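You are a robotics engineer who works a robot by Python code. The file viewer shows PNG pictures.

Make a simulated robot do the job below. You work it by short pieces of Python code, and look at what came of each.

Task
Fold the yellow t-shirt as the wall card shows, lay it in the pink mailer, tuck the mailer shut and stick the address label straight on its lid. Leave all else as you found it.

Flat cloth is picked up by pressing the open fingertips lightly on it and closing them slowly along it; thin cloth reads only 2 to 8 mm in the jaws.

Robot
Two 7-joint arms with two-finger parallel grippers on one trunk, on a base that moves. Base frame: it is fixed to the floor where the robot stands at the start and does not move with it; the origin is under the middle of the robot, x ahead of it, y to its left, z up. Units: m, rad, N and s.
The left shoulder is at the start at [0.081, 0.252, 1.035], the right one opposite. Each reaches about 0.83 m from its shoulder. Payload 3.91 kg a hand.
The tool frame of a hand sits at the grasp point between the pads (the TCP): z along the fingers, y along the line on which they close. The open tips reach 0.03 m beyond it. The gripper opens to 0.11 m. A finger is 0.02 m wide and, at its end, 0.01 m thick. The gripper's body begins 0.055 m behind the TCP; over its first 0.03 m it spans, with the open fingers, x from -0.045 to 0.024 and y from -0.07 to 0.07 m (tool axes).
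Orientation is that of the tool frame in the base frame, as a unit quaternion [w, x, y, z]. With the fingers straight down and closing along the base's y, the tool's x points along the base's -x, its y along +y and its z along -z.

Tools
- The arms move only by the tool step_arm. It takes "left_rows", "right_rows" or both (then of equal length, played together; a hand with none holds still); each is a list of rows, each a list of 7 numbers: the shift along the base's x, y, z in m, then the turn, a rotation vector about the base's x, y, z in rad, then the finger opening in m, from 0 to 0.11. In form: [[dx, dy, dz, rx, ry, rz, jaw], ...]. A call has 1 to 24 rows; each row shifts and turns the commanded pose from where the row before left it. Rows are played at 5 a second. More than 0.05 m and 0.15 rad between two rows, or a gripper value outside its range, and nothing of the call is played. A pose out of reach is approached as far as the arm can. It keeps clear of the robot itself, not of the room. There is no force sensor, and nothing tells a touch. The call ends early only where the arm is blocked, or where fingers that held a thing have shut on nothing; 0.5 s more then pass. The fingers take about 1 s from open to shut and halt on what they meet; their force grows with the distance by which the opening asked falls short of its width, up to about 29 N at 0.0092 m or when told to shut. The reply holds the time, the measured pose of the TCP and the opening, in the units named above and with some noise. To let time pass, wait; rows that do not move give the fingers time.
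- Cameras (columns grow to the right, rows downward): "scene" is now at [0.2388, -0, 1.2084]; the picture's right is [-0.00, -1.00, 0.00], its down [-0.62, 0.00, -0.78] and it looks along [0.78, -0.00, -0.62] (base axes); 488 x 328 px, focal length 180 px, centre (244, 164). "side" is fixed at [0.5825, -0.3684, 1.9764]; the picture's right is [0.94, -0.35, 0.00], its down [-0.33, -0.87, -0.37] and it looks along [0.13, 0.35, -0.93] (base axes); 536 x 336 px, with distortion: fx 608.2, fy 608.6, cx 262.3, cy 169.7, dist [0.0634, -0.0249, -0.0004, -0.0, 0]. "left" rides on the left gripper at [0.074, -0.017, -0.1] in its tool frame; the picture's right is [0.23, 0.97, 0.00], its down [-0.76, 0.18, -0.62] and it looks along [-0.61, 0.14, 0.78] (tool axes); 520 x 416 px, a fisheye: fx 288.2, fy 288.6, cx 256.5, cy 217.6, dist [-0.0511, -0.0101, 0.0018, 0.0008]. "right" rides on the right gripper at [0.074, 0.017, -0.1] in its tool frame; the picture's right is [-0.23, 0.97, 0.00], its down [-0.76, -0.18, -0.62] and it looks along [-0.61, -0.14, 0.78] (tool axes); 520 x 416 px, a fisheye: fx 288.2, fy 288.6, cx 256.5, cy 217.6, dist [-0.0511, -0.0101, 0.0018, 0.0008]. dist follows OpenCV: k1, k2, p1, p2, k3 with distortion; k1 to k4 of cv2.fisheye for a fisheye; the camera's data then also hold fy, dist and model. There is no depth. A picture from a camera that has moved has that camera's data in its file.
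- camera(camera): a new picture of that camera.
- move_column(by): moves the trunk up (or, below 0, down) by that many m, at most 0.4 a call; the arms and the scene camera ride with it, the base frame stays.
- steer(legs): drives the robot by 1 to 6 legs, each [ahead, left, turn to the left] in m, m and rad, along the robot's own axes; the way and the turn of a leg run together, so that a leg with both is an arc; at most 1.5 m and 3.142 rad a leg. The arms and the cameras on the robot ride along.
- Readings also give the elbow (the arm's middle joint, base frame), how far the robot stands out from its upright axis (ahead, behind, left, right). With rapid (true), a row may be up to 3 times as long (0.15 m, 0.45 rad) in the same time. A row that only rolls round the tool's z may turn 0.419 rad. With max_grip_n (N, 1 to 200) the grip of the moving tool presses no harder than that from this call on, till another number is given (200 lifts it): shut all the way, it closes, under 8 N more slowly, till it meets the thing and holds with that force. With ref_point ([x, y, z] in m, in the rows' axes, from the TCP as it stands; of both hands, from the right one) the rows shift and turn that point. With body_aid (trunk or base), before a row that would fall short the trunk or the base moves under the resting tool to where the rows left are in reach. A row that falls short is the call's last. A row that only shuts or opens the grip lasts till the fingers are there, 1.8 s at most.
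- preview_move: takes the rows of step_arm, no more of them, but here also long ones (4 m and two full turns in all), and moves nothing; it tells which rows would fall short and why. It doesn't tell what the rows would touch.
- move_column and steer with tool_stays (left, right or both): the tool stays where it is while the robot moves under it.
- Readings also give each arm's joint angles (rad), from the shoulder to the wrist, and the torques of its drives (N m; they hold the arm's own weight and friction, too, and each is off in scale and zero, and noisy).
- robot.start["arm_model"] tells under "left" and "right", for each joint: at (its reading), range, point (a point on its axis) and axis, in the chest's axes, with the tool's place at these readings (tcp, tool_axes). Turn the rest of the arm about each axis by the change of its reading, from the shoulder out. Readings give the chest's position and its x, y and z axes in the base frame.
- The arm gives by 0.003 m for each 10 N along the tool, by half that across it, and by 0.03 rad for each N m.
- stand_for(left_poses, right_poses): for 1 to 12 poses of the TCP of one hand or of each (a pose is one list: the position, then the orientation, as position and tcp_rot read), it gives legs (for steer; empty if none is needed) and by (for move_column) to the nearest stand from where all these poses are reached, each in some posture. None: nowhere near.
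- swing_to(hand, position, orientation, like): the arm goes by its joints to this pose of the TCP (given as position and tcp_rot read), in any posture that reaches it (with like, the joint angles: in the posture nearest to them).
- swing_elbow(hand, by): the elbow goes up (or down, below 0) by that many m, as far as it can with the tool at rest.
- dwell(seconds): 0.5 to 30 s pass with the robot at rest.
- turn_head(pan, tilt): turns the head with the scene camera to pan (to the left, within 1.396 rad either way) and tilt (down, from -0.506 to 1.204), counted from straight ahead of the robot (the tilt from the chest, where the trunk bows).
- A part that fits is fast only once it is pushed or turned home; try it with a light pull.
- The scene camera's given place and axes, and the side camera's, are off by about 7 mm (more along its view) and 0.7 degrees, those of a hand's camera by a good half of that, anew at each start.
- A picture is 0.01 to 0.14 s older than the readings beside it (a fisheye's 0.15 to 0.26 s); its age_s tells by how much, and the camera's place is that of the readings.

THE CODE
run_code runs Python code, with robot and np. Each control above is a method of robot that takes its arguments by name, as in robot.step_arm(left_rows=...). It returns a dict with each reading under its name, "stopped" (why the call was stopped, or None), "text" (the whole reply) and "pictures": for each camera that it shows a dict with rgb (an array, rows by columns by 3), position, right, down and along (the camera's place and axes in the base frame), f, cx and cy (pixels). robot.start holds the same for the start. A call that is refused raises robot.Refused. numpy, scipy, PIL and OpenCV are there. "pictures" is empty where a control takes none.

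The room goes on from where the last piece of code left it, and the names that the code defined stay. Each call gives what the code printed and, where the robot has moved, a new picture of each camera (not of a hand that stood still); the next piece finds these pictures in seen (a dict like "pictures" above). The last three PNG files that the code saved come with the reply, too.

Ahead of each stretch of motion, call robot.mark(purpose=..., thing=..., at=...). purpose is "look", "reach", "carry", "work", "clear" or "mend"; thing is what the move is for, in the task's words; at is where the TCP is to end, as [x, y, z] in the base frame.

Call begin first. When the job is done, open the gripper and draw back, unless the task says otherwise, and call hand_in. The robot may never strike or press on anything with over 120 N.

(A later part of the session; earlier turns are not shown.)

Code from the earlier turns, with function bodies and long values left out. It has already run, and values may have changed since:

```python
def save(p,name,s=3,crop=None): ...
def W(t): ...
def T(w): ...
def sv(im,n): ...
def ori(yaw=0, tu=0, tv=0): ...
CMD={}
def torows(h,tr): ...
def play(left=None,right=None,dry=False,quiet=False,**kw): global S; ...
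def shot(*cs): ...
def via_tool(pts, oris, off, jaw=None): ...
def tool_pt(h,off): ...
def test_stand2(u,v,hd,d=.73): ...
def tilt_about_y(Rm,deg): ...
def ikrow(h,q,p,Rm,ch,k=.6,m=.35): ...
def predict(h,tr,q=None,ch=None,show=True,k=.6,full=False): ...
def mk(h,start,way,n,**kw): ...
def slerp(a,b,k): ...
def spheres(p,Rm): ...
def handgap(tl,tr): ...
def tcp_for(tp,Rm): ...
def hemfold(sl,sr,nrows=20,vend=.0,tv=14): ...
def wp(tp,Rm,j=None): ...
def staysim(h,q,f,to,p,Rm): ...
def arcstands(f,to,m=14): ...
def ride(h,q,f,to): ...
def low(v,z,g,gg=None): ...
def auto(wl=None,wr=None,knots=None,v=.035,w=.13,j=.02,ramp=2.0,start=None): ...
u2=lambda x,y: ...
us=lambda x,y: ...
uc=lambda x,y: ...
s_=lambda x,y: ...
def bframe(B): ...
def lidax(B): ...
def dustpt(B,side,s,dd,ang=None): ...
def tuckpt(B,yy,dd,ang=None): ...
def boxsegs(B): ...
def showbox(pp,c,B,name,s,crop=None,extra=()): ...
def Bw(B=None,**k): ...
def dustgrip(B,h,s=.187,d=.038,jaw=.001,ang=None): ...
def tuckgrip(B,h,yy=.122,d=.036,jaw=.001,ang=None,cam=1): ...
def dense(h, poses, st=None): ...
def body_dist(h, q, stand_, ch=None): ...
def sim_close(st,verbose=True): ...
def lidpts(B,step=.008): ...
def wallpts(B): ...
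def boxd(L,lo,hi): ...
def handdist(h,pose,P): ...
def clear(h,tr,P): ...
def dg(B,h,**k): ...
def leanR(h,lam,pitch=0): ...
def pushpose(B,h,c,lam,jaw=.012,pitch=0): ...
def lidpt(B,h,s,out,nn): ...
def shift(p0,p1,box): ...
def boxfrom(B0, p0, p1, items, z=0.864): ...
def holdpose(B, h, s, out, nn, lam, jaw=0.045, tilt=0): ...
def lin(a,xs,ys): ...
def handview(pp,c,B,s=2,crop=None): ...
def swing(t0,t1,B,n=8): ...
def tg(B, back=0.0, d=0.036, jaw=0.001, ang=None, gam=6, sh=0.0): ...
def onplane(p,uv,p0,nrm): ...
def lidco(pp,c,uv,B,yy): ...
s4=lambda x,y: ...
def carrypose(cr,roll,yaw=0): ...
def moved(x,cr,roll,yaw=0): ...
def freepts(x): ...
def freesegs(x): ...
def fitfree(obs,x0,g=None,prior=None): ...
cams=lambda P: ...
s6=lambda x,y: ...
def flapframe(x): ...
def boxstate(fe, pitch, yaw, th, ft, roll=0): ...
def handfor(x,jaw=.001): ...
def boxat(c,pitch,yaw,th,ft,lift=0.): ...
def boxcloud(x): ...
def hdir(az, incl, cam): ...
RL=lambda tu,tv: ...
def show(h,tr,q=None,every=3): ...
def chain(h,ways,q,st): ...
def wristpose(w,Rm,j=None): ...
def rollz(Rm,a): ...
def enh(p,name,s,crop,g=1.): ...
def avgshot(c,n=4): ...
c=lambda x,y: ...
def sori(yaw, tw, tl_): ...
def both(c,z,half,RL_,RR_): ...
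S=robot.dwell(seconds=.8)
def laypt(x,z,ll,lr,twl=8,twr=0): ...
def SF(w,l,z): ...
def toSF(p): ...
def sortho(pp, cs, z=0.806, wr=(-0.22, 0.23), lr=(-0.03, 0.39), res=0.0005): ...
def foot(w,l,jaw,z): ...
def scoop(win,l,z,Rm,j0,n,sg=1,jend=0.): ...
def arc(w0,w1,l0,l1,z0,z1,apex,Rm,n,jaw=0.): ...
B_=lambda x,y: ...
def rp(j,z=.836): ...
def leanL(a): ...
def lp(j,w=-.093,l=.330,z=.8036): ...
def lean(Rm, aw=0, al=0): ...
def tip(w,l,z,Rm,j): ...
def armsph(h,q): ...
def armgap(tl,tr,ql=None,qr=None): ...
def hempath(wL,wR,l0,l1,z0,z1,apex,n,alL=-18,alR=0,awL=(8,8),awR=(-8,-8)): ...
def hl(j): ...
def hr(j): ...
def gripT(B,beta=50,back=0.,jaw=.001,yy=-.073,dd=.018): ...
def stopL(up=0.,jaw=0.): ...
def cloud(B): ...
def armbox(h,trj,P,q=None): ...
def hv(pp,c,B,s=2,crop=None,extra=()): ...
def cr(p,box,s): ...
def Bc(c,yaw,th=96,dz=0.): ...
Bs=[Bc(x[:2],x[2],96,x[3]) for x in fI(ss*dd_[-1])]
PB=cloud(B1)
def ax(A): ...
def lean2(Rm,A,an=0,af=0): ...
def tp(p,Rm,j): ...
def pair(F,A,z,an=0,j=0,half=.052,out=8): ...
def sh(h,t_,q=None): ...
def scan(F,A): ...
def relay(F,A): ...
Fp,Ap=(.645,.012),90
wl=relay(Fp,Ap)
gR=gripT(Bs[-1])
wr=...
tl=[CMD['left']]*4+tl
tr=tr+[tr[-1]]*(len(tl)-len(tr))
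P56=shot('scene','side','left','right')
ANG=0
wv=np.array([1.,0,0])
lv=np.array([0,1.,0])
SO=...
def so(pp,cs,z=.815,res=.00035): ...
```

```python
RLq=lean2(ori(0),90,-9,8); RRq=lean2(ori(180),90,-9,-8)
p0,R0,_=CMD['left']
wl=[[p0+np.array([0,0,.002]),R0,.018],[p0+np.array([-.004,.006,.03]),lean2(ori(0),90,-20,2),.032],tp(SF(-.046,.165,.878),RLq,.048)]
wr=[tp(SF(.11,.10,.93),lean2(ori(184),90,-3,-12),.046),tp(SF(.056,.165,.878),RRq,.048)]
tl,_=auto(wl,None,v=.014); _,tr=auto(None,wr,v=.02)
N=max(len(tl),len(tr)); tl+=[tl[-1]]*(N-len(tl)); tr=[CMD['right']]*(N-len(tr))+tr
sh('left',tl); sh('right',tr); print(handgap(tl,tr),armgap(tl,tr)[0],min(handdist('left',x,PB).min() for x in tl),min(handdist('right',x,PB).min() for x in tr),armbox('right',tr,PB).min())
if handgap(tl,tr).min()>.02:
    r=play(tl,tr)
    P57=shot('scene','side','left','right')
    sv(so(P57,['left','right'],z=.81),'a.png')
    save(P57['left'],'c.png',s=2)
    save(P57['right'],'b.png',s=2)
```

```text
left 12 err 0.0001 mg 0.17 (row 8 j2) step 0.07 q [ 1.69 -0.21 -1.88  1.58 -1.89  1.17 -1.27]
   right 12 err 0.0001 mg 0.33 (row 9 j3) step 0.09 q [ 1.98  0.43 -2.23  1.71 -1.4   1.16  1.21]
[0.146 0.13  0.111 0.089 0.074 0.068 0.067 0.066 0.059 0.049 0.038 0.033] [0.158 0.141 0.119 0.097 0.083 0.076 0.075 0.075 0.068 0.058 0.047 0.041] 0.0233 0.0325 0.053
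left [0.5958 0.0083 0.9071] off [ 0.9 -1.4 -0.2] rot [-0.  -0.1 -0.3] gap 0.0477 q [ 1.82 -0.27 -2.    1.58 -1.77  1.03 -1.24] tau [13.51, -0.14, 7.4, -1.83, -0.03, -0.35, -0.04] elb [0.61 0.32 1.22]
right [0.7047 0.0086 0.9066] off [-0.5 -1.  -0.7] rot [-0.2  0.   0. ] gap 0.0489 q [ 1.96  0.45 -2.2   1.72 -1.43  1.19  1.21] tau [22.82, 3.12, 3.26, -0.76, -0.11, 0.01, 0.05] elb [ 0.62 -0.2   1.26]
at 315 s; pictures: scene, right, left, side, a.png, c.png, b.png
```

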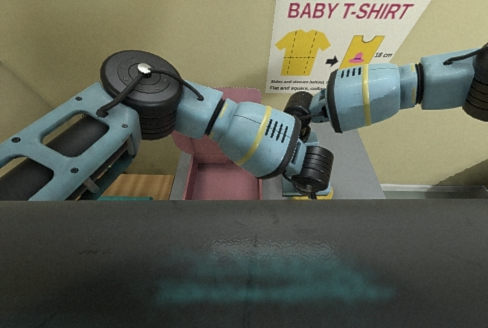

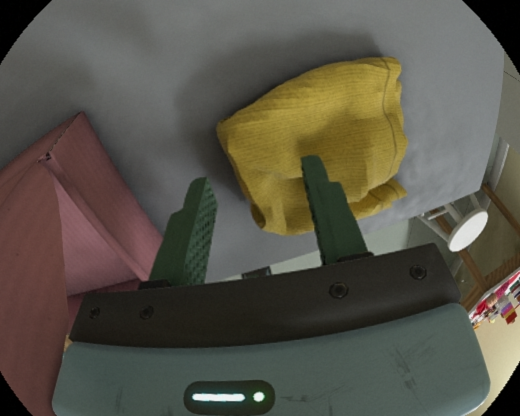

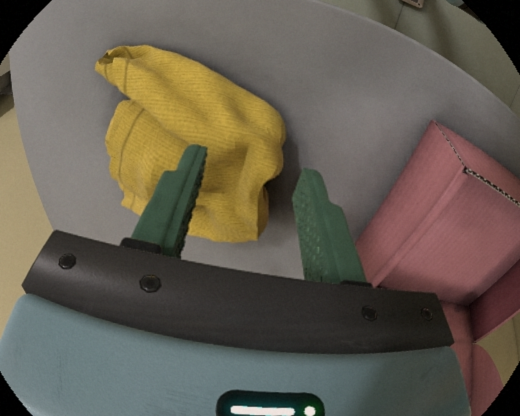

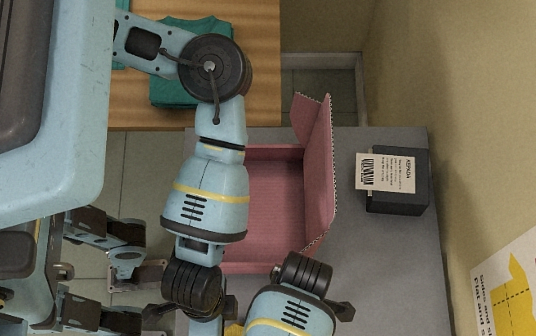

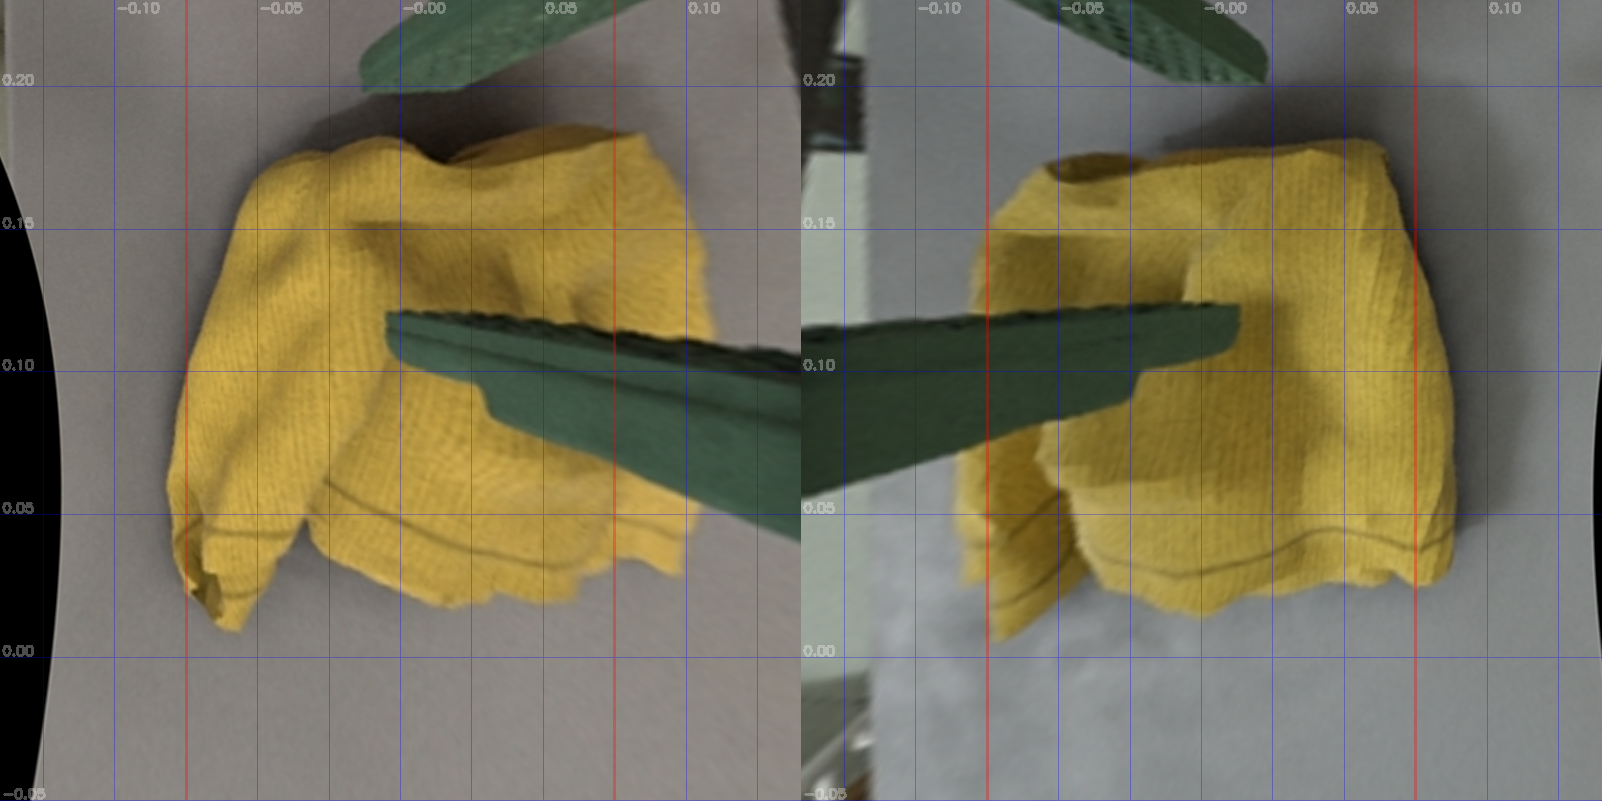

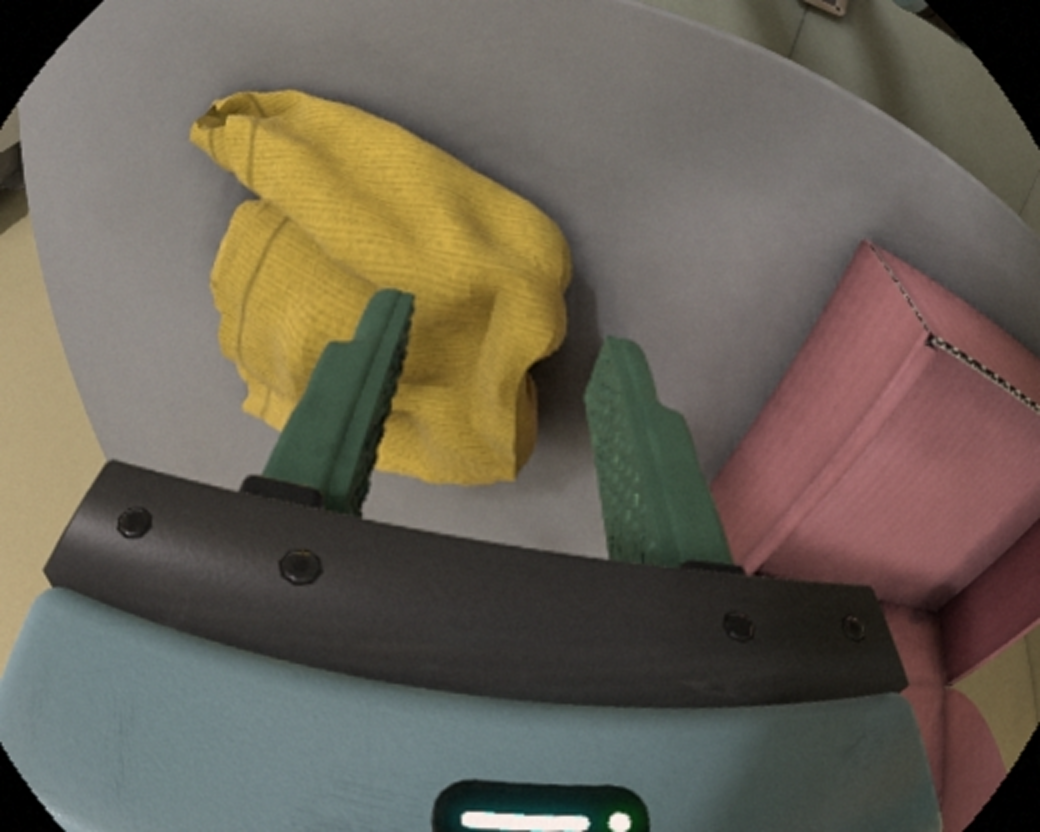

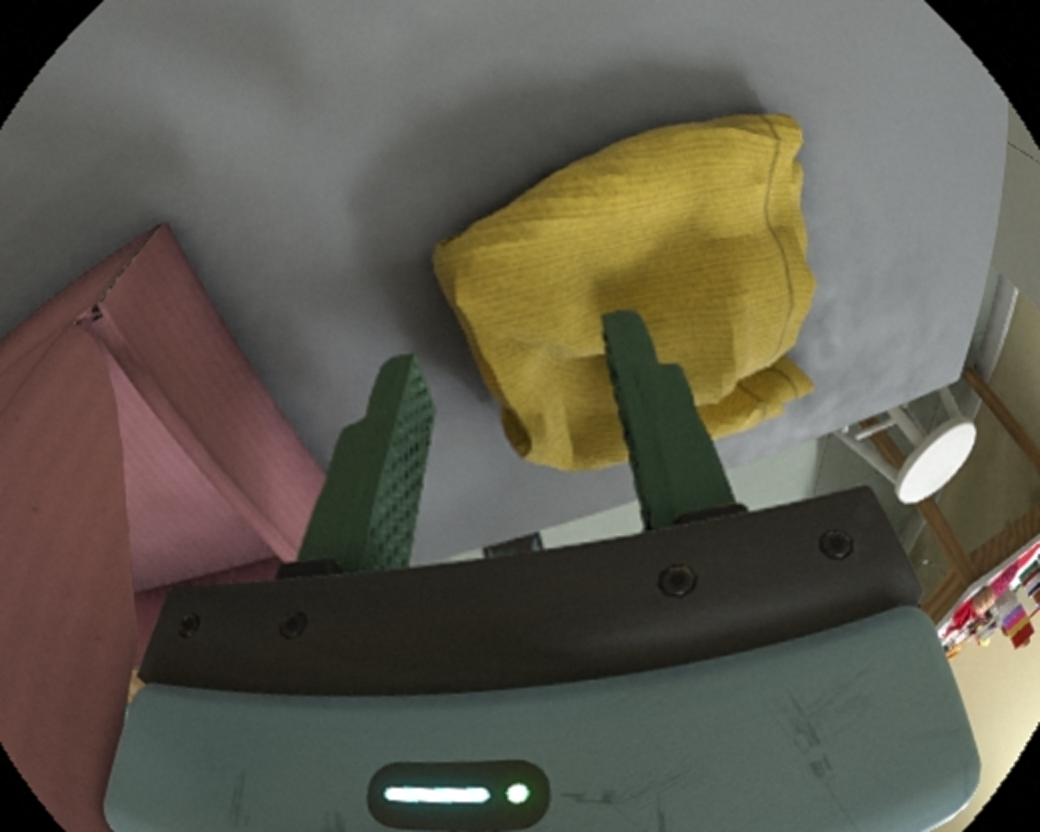

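```python
def fp(Rm,w,lin,zin,j):
    # inner (toward -l) finger's inner tip corner fixed at (w,lin,zin)
    y=Rm[:,1]*np.sign(Rm[1,1])   # closing axis pointing to +l
    return tp(SF(w,lin,zin)+y*max(j,.010)/2,Rm,j)
fl_=lambda j:fp(RLq,-.040,.136,.8118,j)
fr_=lambda j:fp(RRq,.052,.142,.8105,j)
y=RLq[:,1]*np.sign(RLq[1,1]); print(y, .8118+y[2]*.05, .8118+y[2]*.058-.0014)
tl,tr=auto([fl_(.05)],[fr_(.05)],v=.016)
for k in range(1,10):
    tl.append(fl_(.05*(1-k/9))); tr.append(fr_(.05*(1-k/9)))
tl+=[tl[-1]]; tr+=[tr[-1]]
print(handgap(tl,tr).min(),armgap(tl,tr)[0].min()); sh('left',tl); sh('right',tr)
robot.mark(purpose='reach',thing='yellow t-shirt',at=[float(x) for x in W(tl[-1][0])])
r=play(tl,tr)
P58=shot('left','right')
save(P58['right'],'b.png',s=2)
save(P58['left'],'c.png',s=2)
```

```text
[-0.      0.9877 -0.1564] 0.8039782767479884 0.8013268010276666
0.023 0.031
   left 17 err 0.0001 mg 0.14 (row 13 j2) step 0.05 q [ 1.39 -0.26 -1.8   1.36 -2.12  1.24 -1.42]
   right 17 err 0.0000 mg 0.34 (row 5 j3) step 0.03 q [ 1.81  0.46 -2.22  1.64 -1.54  1.12  1.2 ]
left [ 0.6018 -0.0162  0.8401] off [ 1.  -1.8 -0.3] rot [ 0.1  0.1 -0.4] gap 0.0056 q [ 1.54 -0.31 -1.96  1.34 -1.94  1.09 -1.36] tau [13.9, -4.58, 7.15, -0.4, 0.05, -0.35, -0.06] elb [0.59 0.3  1.14]
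right [ 0.7007 -0.0102  0.8388] off [-0.5 -1.8 -0.3] rot [ 0.1 -0.1  0.1] gap 0.0064 q [ 1.81  0.46 -2.22  1.64 -1.54  1.12  1.2 ] tau [21.91, 2.56, 2.71, -0.32, -0.08, -0.07, 0.07] elb [ 0.62 -0.2   1.21]
at 320 s; pictures: scene, right, left, side, b.png, c.png
```

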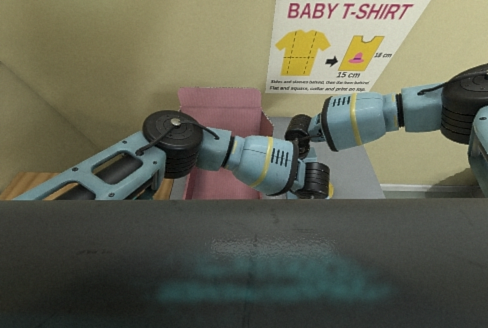

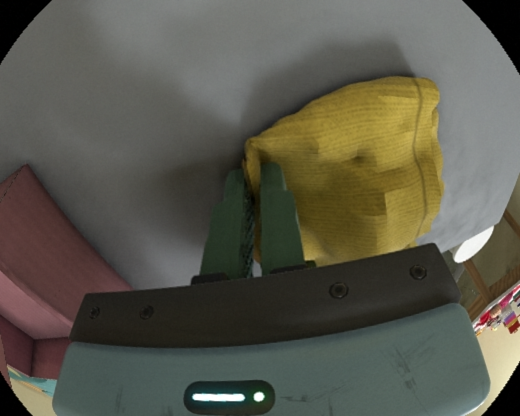

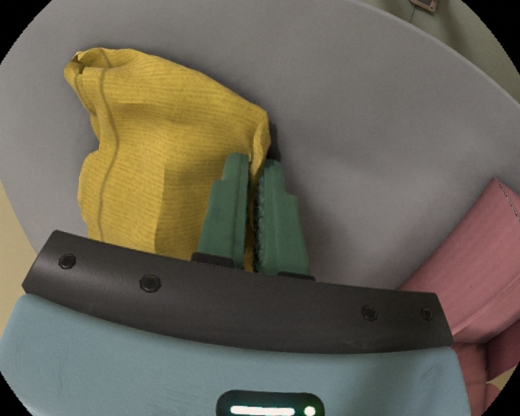

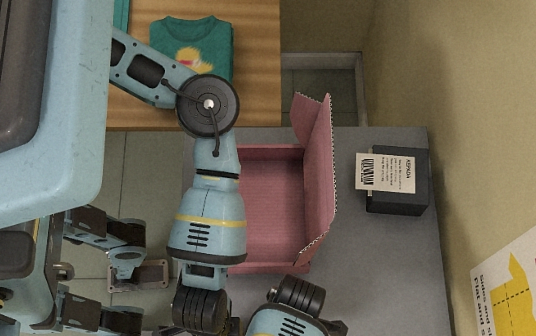

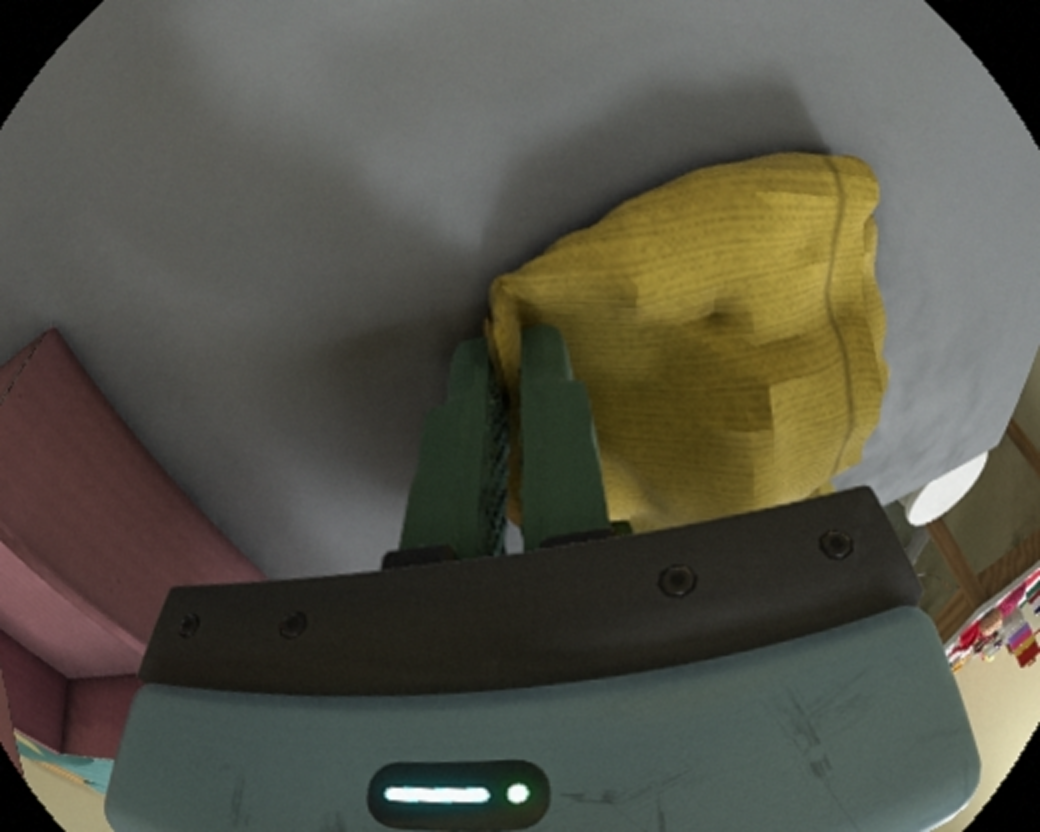

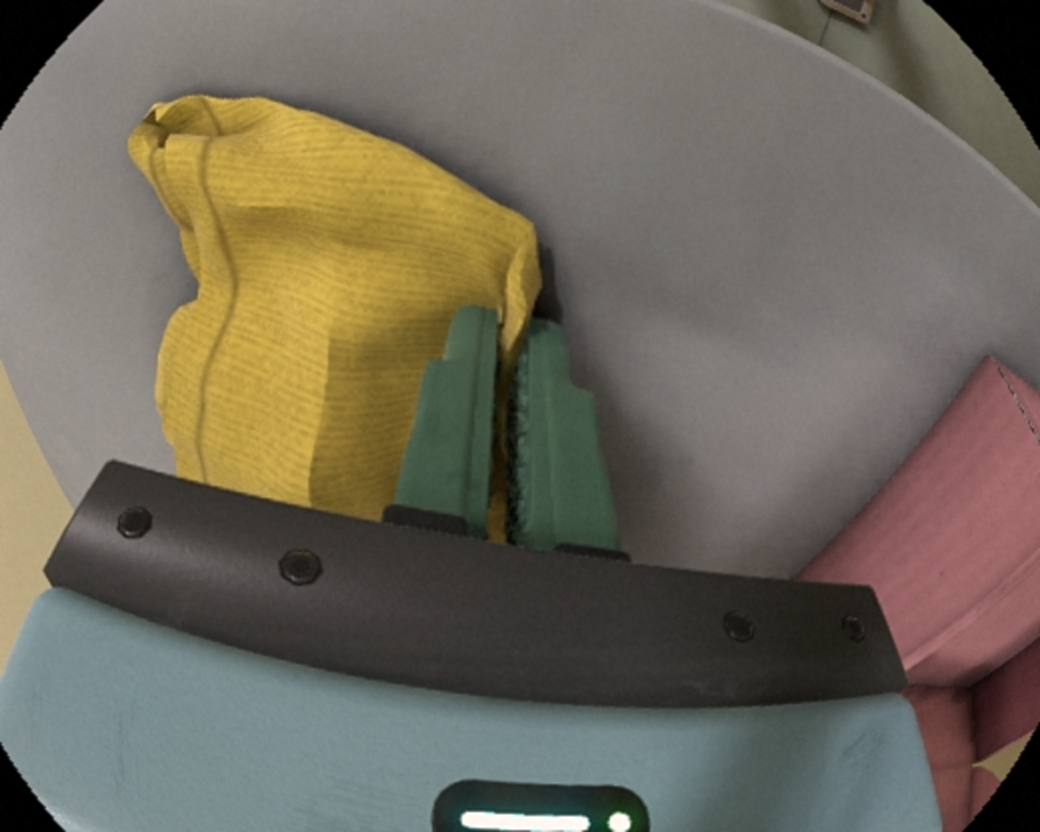

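```python
def pair2(F,A,an,half,tw=(0,0),out=(8,8)):
    nn,ff=ax(A); F=np.array(F,float)
    return (tp(F-half*ff,lean2(ori(A-90+tw[0]),A,an,out[0]),0.),tp(F+half*ff,lean2(ori(A+90+tw[1]),A,an,-out[1]),0.))
F0=(tool_pt('left',[0,0,.03])+tool_pt('right',[0,0,.03]))/2 if False else (CMD['left'][0]+.03*CMD['left'][1][:,2]+CMD['right'][0]+.03*CMD['right'][1][:,2])/2
print(F0)
def layways(tw=(0,0),an=(14,24,28),vb=.2405):
    K=[((.648,-.016,.86),90,-10,.048,(0,0)),((.645,-.02,.95),86,-8,.051,(0,0)),((.64,.02,1.035),66,-2,.052,(0,0)),((.635,.12,1.055),32,6,.052,(tw[0]/2,tw[1]/2)),((.66,.225,1.04),4,an[0],.052,tw)]
    uc=.742
    K+=[((.715,vb,1.0),0,an[1],.052,tw)]
    for a_ in (80,62,44,26,12): K+=[((uc-.135*np.cos(np.radians(a_)),vb,.812+.135*np.sin(np.radians(a_))),0,an[2],.052,tw)]
    P_=[pair2(*k) for k in K]
    return [p[0] for p in P_],[p[1] for p in P_]
for tw in ((0,0),(15,0)):
    wl,wr=layways(tw); tl,tr=auto(wl,wr,v=.025)
    sh('left',tl); sh('right',tr)
    print(np.round(np.array(predict('left',tl,show=False,full=True)[0])[::4,6],2)); print(np.round(np.array(predict('right',tr,show=False,full=True)[0])[::4,6],2))
    print(handgap(tl,tr).min(),armgap(tl,tr)[0].min()); print(np.array([handdist('left',x,PB).min() for x in tl])[-18:],np.array([handdist('right',x,PB).min() for x in tr])[-18:],armbox('left',tl,PB).min(),armbox('right',tr,PB).min())
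```

```text
[ 0.651  -0.0161  0.8104]
   left 34 err 0.0079 mg 0.00 (row 20 j7) step 0.33 q [ 1.71  0.55 -2.26  2.32 -2.74  1.2  -2.62]
   right 34 err 0.1081 mg 0.00 (row 20 j7) step 0.97 q [ 1.9  -0.05 -2.34  2.09  0.7  -1.15  0.96]
[-1.34 -1.34 -1.57 -1.98 -2.48 -3.   -2.88 -2.64 -2.55]
[1.2  1.22 1.37 1.85 2.5  3.   2.74 1.07 1.08]
0.024 0.004
[0.1086 0.1051 0.1002 0.0935 0.0838 0.0669 0.0487 0.035  0.0326 0.0314 0.0376 0.0605 0.0762 0.066  0.0572 0.0431 0.0283 0.021 ] [0.0763 0.0723 0.0691 0.068  0.0692 0.0645 0.048  0.0343 0.0326 0.0315 0.0383 0.0612 0.076  0.0659 0.0571 0.043  0.0282 0.021 ] 0.072 0.065
   left 36 err 0.0001 mg 0.05 (row 23 j7) step 0.14 q [ 1.61  0.62 -2.15  2.32 -2.74  1.24 -2.46]
   right 36 err 0.1037 mg 0.00 (row 21 j7) step 0.84 q [ 1.89 -0.05 -2.34  2.09  0.7  -1.15  0.95]
[-1.34 -1.34 -1.53 -1.88 -2.27 -2.73 -2.95 -2.76 -2.57]
[1.2  1.22 1.38 1.85 2.41 2.94 3.   1.02 1.07]
0.024 0.005
[0.0995 0.0922 0.0827 0.0689 0.051  0.0341 0.0287 0.0281 0.0273 0.0278 0.0479 0.0673 0.0742 0.0655 0.0567 0.0389 0.0255 0.0188] [0.0723 0.0696 0.068  0.0688 0.07   0.0601 0.0435 0.0334 0.0322 0.0312 0.0374 0.06   0.0763 0.0662 0.0573 0.0432 0.0283 0.021 ] 0.072 0.065
at 320 s; pictures: none, as the robot has not moved
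```

```python
def prev(wl,wr):
    kw={}
    if wl: kw['left_rows']=torows('left',wl)
    if wr: kw['right_rows']=torows('right',wr)
    kw={k:[[float(a) for a in x] for x in v] for k,v in kw.items()}
    return robot.preview_move(**kw)['text']
for tw in ((0,0),(10,20),(15,30)):
    wl,wr=layways(tw); print(tw,prev(wl,wr)[:900])
print(S["left joints allow a turn about the tool's z of"],S["right joints allow a turn about the tool's z of"])
```

```text
(0, 0) left hand would fall short: row 5 (row 5: joint 7 at its end (1 is at the shoulder); short by 0.008 m and 0.035 rad; another posture of the arm reaches the last pose; with body_aid the robot looks for a place from which the rows are in reach)
right hand would fall short: row 10, 11 (row 10: joint 5, 7 at its end (1 is at the shoulder); short by 0.008 m and 0.0 rad; no clear posture reaches the last pose from here; it does with the base 0.1 m ahead and 0.0 to the left; it does with the tool turned by [-0.07, -0.244, -0.035] rad about the base axes; with body_aid the robot looks for a place from which the rows are in reach)
(10, 20) every row is in reach
(15, 30) every row is in reach
[0.0, -3.665] [1.745, -4.189]
at 320 s; pictures: scene, side
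```

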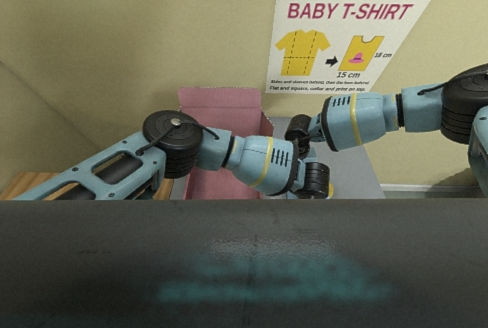

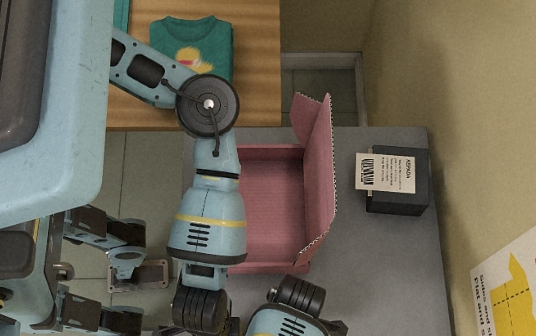

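```python
def layways(tw=(10,20),an=(14,26,26,24,20,17,14),vb=.2405,uc=.745,Lr=.135,half=.052):
    K=[((.648,-.016,.86),90,-10,.048,(0,0)),((.645,-.02,.95),86,-8,.051,(0,0)),((.64,.02,1.035),66,-2,half,(0,0)),((.635,.12,1.055),32,6,half,(tw[0]/2,tw[1]/2)),((.665,.225,1.04),4,an[0],half,tw)]
    K+=[((.718,vb,1.0),0,an[1],half,tw)]
    for a_,le in zip((82,64,46,28,13),an[2:]): K+=[((uc-Lr*np.cos(np.radians(a_)),vb,.812+Lr*np.sin(np.radians(a_))),0,le,half,tw)]
    P_=[pair2(*k) for k in K]
    return [p[0] for p in P_],[p[1] for p in P_]
for tw in ((10,20),(14,26)):
    wl,wr=layways(tw); tl,tr=auto(wl,wr,v=.025)
    sh('left',tl); sh('right',tr)
    for h,t_ in (('left',tl),('right',tr)):
        Q=np.array(predict(h,t_,show=False,full=True)[0]); print(h,Q[-16::2,4].round(2),Q[-16::2,6].round(2))
    print(handgap(tl,tr).min(),armgap(tl,tr)[0][-18:]); print(np.array([handdist('left',x,PB).min() for x in tl])[-14:],np.array([handdist('right',x,PB).min() for x in tr])[-14:],armbox('left',tl,PB).min(),armbox('right',tr,PB).min())
```

```text
left 34 err 0.0001 mg 0.00 (row 22 j7) step 0.16 q [ 1.82  0.56 -2.23  2.22 -2.32  0.98 -2.66]
   right 34 err 0.0016 mg 0.00 (row 21 j7) step 0.24 q [ 1.04  0.3  -1.39  2.01 -2.53  1.65  2.76]
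left [-1.68 -1.74 -1.91 -2.09 -2.18 -2.22 -2.27 -2.31] [-2.6  -2.89 -3.   -2.97 -2.91 -2.79 -2.72 -2.69]
right [-1.4  -1.53 -1.89 -2.13 -2.22 -2.3  -2.36 -2.43] [2.61 2.91 3.   2.98 2.97 2.97 2.96 2.9 ]
0.022 [0.039 0.036 0.033 0.031 0.031 0.032 0.033 0.035 0.035 0.035 0.034 0.034 0.034 0.035 0.035 0.035 0.036 0.036]
[0.0749 0.0612 0.0449 0.0333 0.0269 0.0211 0.0229 0.0434 0.0619 0.0699 0.0601 0.0509 0.0388 0.0338] [0.0648 0.0522 0.0383 0.0307 0.0239 0.0196 0.0297 0.0503 0.0655 0.0654 0.0558 0.0484 0.0374 0.0328] 0.078 0.065
   left 34 err 0.0001 mg 0.05 (row 23 j7) step 0.15 q [ 1.74  0.6  -2.14  2.22 -2.32  1.04 -2.65]
   right 34 err 0.0001 mg 0.01 (row 23 j7) step 0.18 q [ 1.21  0.32 -1.56  2.01 -2.43  1.53  2.8 ]
left [-1.68 -1.74 -1.92 -2.11 -2.19 -2.23 -2.27 -2.31] [-2.55 -2.83 -2.94 -2.93 -2.88 -2.77 -2.7  -2.68]
right [-1.42 -1.55 -1.8  -2.05 -2.14 -2.22 -2.28 -2.35] [2.55 2.82 2.99 2.99 2.98 2.98 2.97 2.91]
0.017 [0.037 0.033 0.029 0.026 0.026 0.028 0.03  0.031 0.031 0.031 0.03  0.03  0.03  0.031 0.031 0.031 0.032 0.032]
[0.0729 0.0589 0.0426 0.0311 0.0247 0.0189 0.0204 0.0409 0.0595 0.0706 0.0595 0.0505 0.0383 0.0334] [0.0659 0.0518 0.0383 0.0313 0.0247 0.0203 0.0318 0.0522 0.067  0.065  0.0553 0.0473 0.0371 0.0325] 0.078 0.065
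at 320 s; pictures: none, as the robot has not moved
```

```python
wl,wr=layways((13,24))
tl,tr=auto(wl[:3],wr[:3],v=.02)
robot.mark(purpose='carry',thing='yellow t-shirt',at=[float(x) for x in W(wl[-1][0])])
r=play(tl,tr)
P59=shot('scene','side','left','right')
save(P59['right'],'b.png',s=2)
save(P59['left'],'c.png',s=2)
save(avgshot('scene',4),'a.png',s=5,crop=(190,60,400,215))
```

```text
left [0.59   0.0417 1.0646] off [ 0.9 -2.1 -0.1] rot [ 0.2  0.1 -0.3] gap 0.0055 q [ 1.95 -0.12 -1.61  1.74 -1.58  1.44 -1.74] tau [14.64, 0.19, 7.91, -2.35, 0.11, -0.21, -0.07] elb [0.61 0.36 1.27]
right [ 0.6916 -0.0035  1.0637] off [-0.1 -1.6 -1. ] rot [-0.1  0.2  0.2] gap 0.0062 q [ 2.23  0.69 -2.04  1.9  -1.18  1.33  1.52] tau [21.41, 1.12, 3.93, -2.41, -0.05, 0.0, 0.09] elb [ 0.57 -0.27  1.33]
at 324 s; pictures: scene, right, left, side, b.png, c.png, a.png
```

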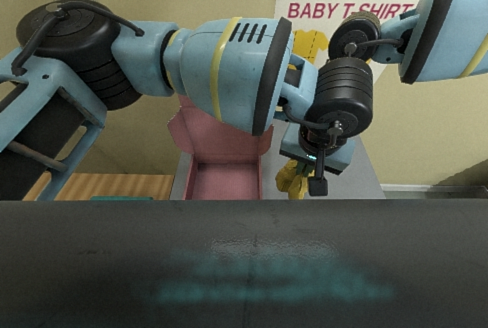

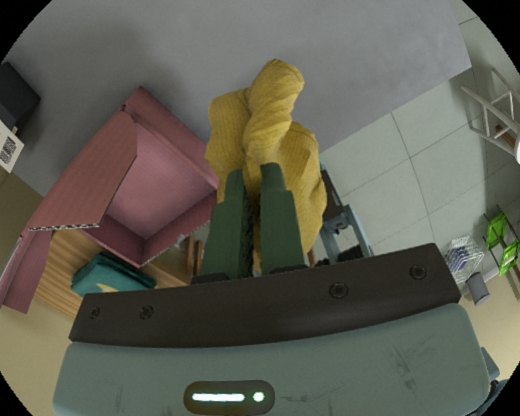

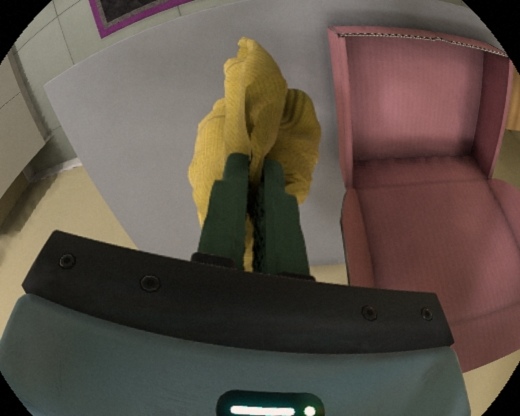

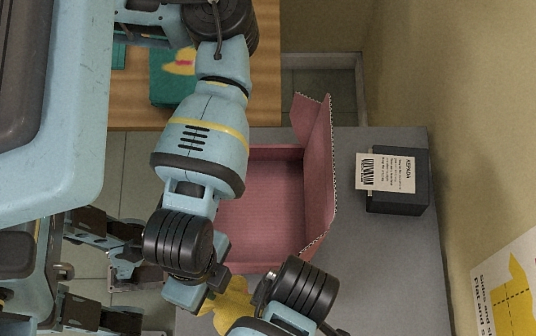

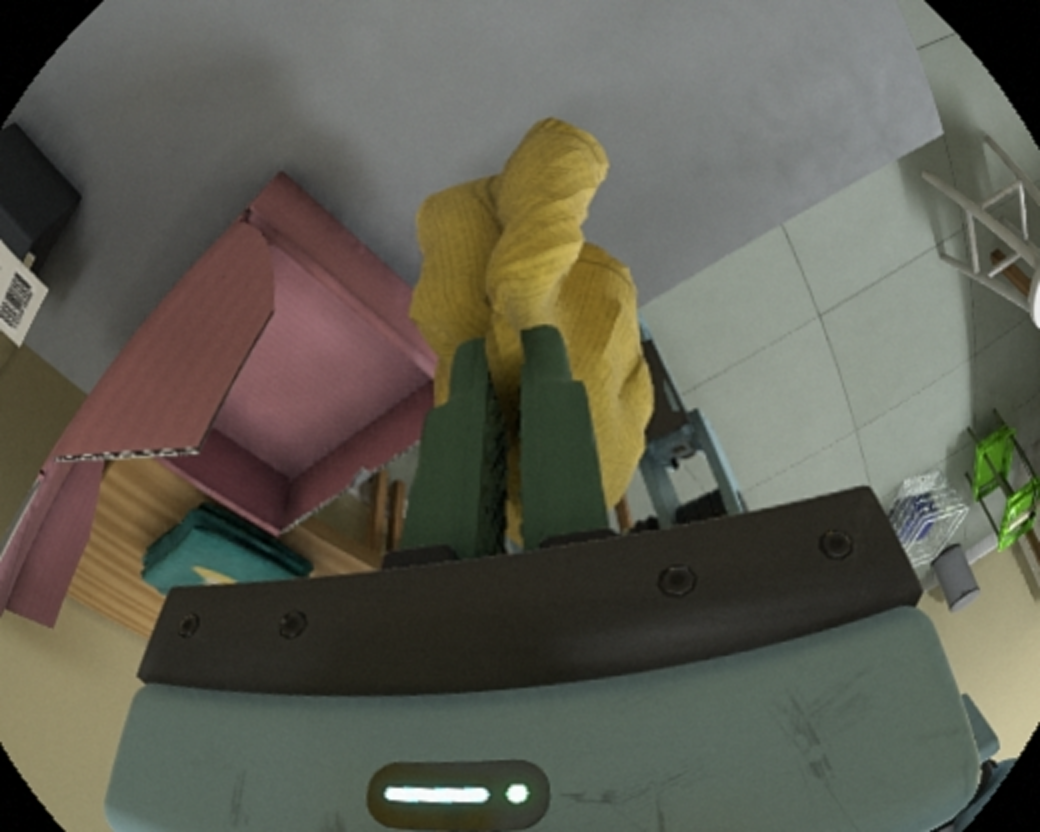

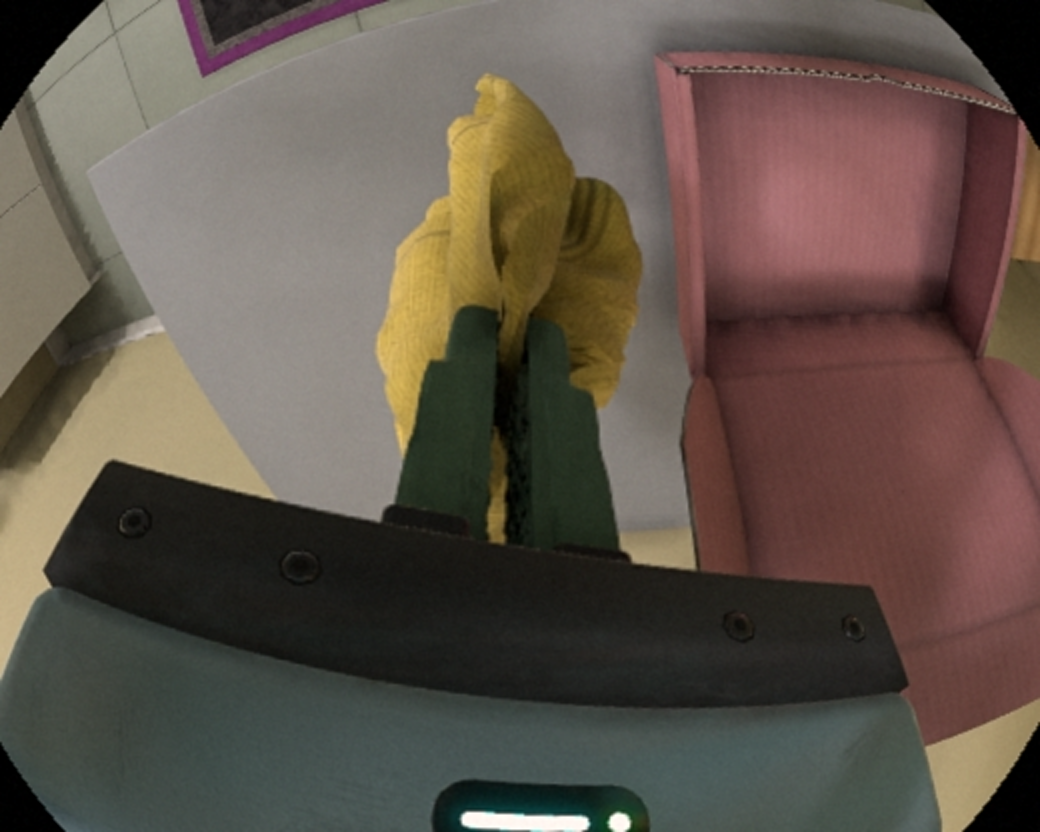

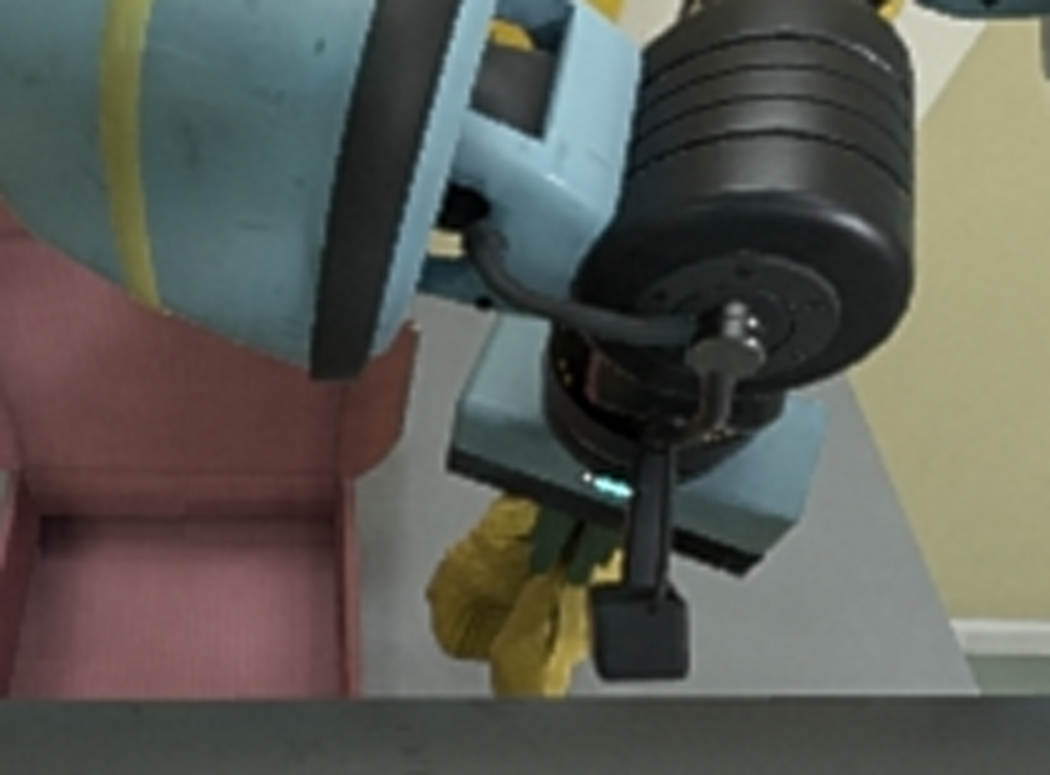

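```python
ps=avgshot('side',6); save(ps,'a.png',s=10,crop=(175,250,285,336))
pl=avgshot('left',3); pr=avgshot('right',3)
def gam(im,g=.7): return (255*(im/255.)**g).astype('uint8')
sv(gam(cr(pl,(170,20,340,290),4)),'b.png'); sv(gam(cr(pr,(180,40,350,290),4)),'c.png')
print(T(np.array(ps['position'])),T(np.array(P59['scene']['position'])))
```

```text
[ 0.6751 -0.1386  1.9764] [0.3931 0.171  1.3927]
at 324 s; pictures: a.png, b.png, c.png
```

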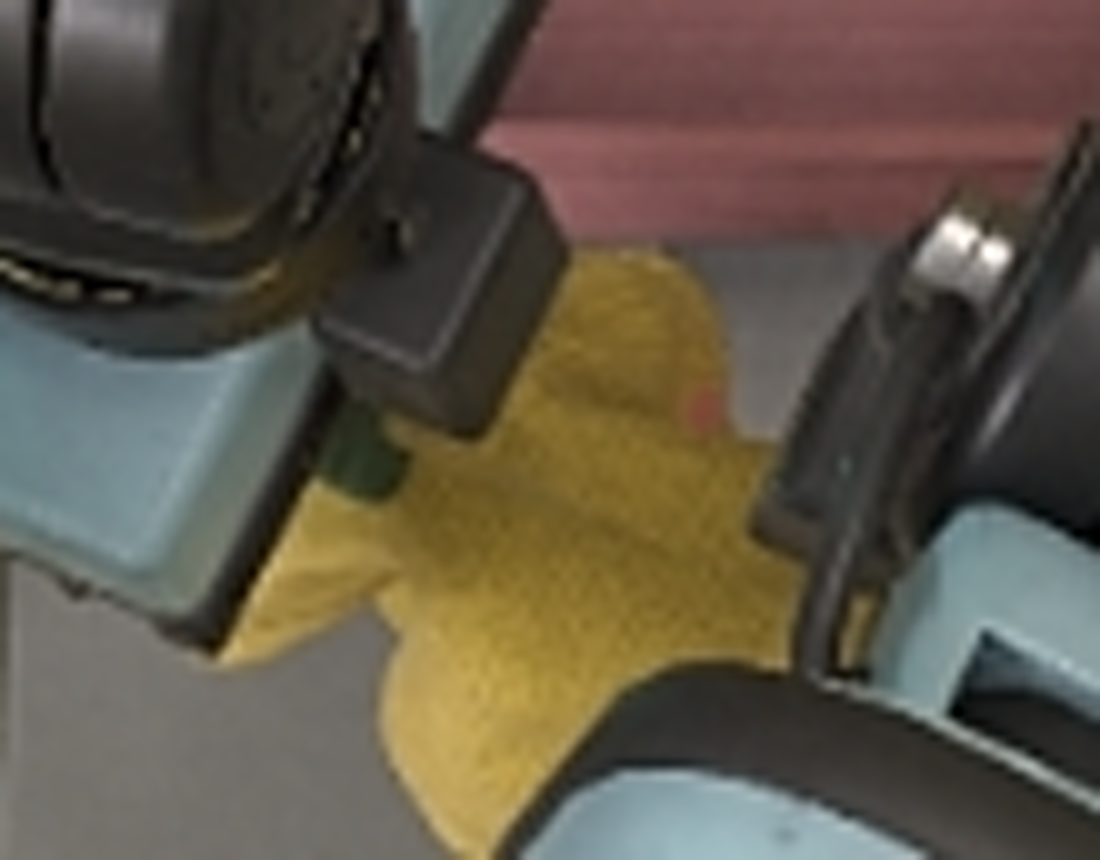

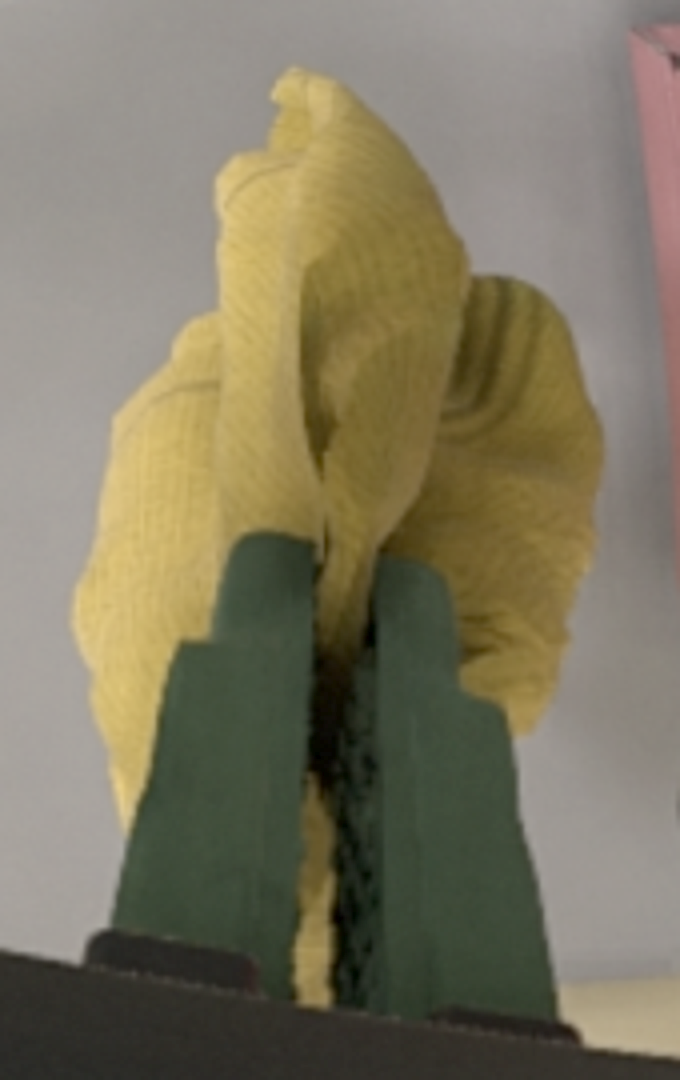

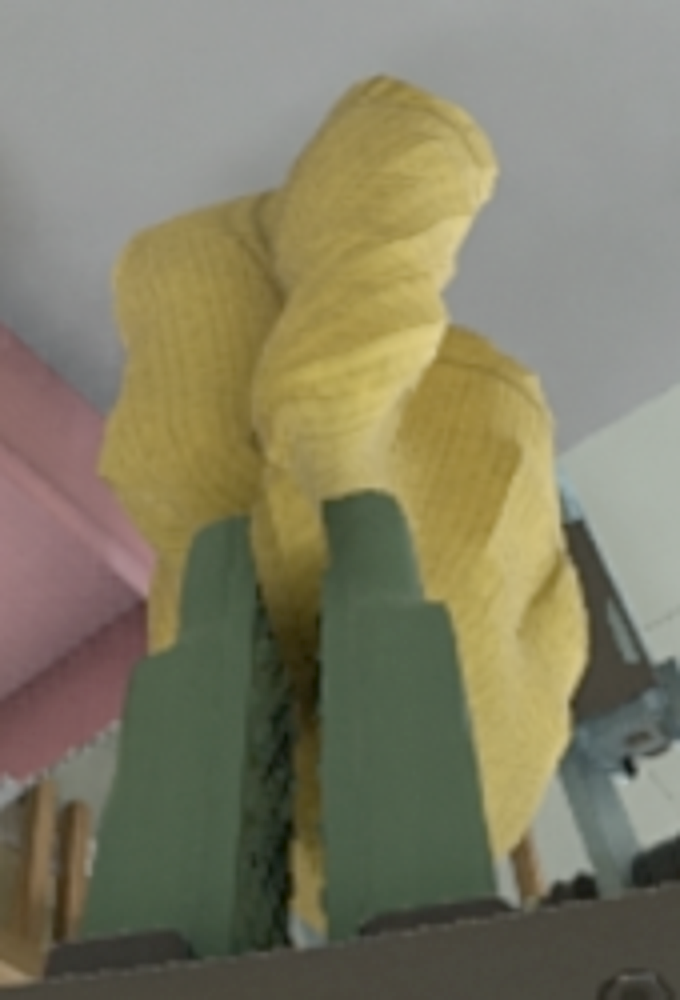

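```python
wl,wr=layways((13,24),half=.055)
tl,tr=auto(wl[3:6],wr[3:6],v=.02)
sh('left',tl); sh('right',tr); print(handgap(tl,tr).min(),armgap(tl,tr)[0].min(),min(handdist('left',x,PB).min() for x in tl),min(handdist('right',x,PB).min() for x in tr))
r=play(tl,tr)
P60=shot('scene','side','left','right')
save(P60['right'],'b.png',s=2)
save(P60['left'],'c.png',s=2)
sv(np.hstack([gam(cr(avgshot('scene',4),(160,70,300,210),6)),gam(cr(avgshot('side',4),(190,130,330,270),6))]),'a.png')
```

```text
left 19 err 0.0001 mg 0.07 (row 16 j7) step 0.11 q [ 2.03  0.68 -1.93  2.18 -2.04  1.13 -2.91]
   right 19 err 0.0005 mg 0.00 (row 16 j7) step 0.13 q [ 2.    0.29 -1.87  1.99 -2.    1.23  2.98]
0.027 0.035 0.0308 0.0334
left [0.7061 0.2976 1.0256] off [ 1.1 -2.1 -1.1] rot [ 0.   0.  -0.5] gap 0.0053 q [ 1.87  0.7  -1.76  2.18 -2.07  1.24 -2.98] tau [15.88, 0.81, 7.47, -1.83, -0.54, 0.33, -0.02] elb [0.55 0.62 1.24]
right [0.7048 0.1807 1.0256] off [-0.1 -0.6 -1.1] rot [ 0.1 -0.3 -0.1] gap 0.0062 q [ 2.06  0.27 -1.93  2.   -1.99  1.17  3.02] tau [20.66, 4.1, 3.38, -1.18, -0.34, 0.36, 0.03] elb [ 0.63 -0.14  1.3 ]
at 332 s; pictures: scene, right, left, side, b.png, c.png, a.png
```

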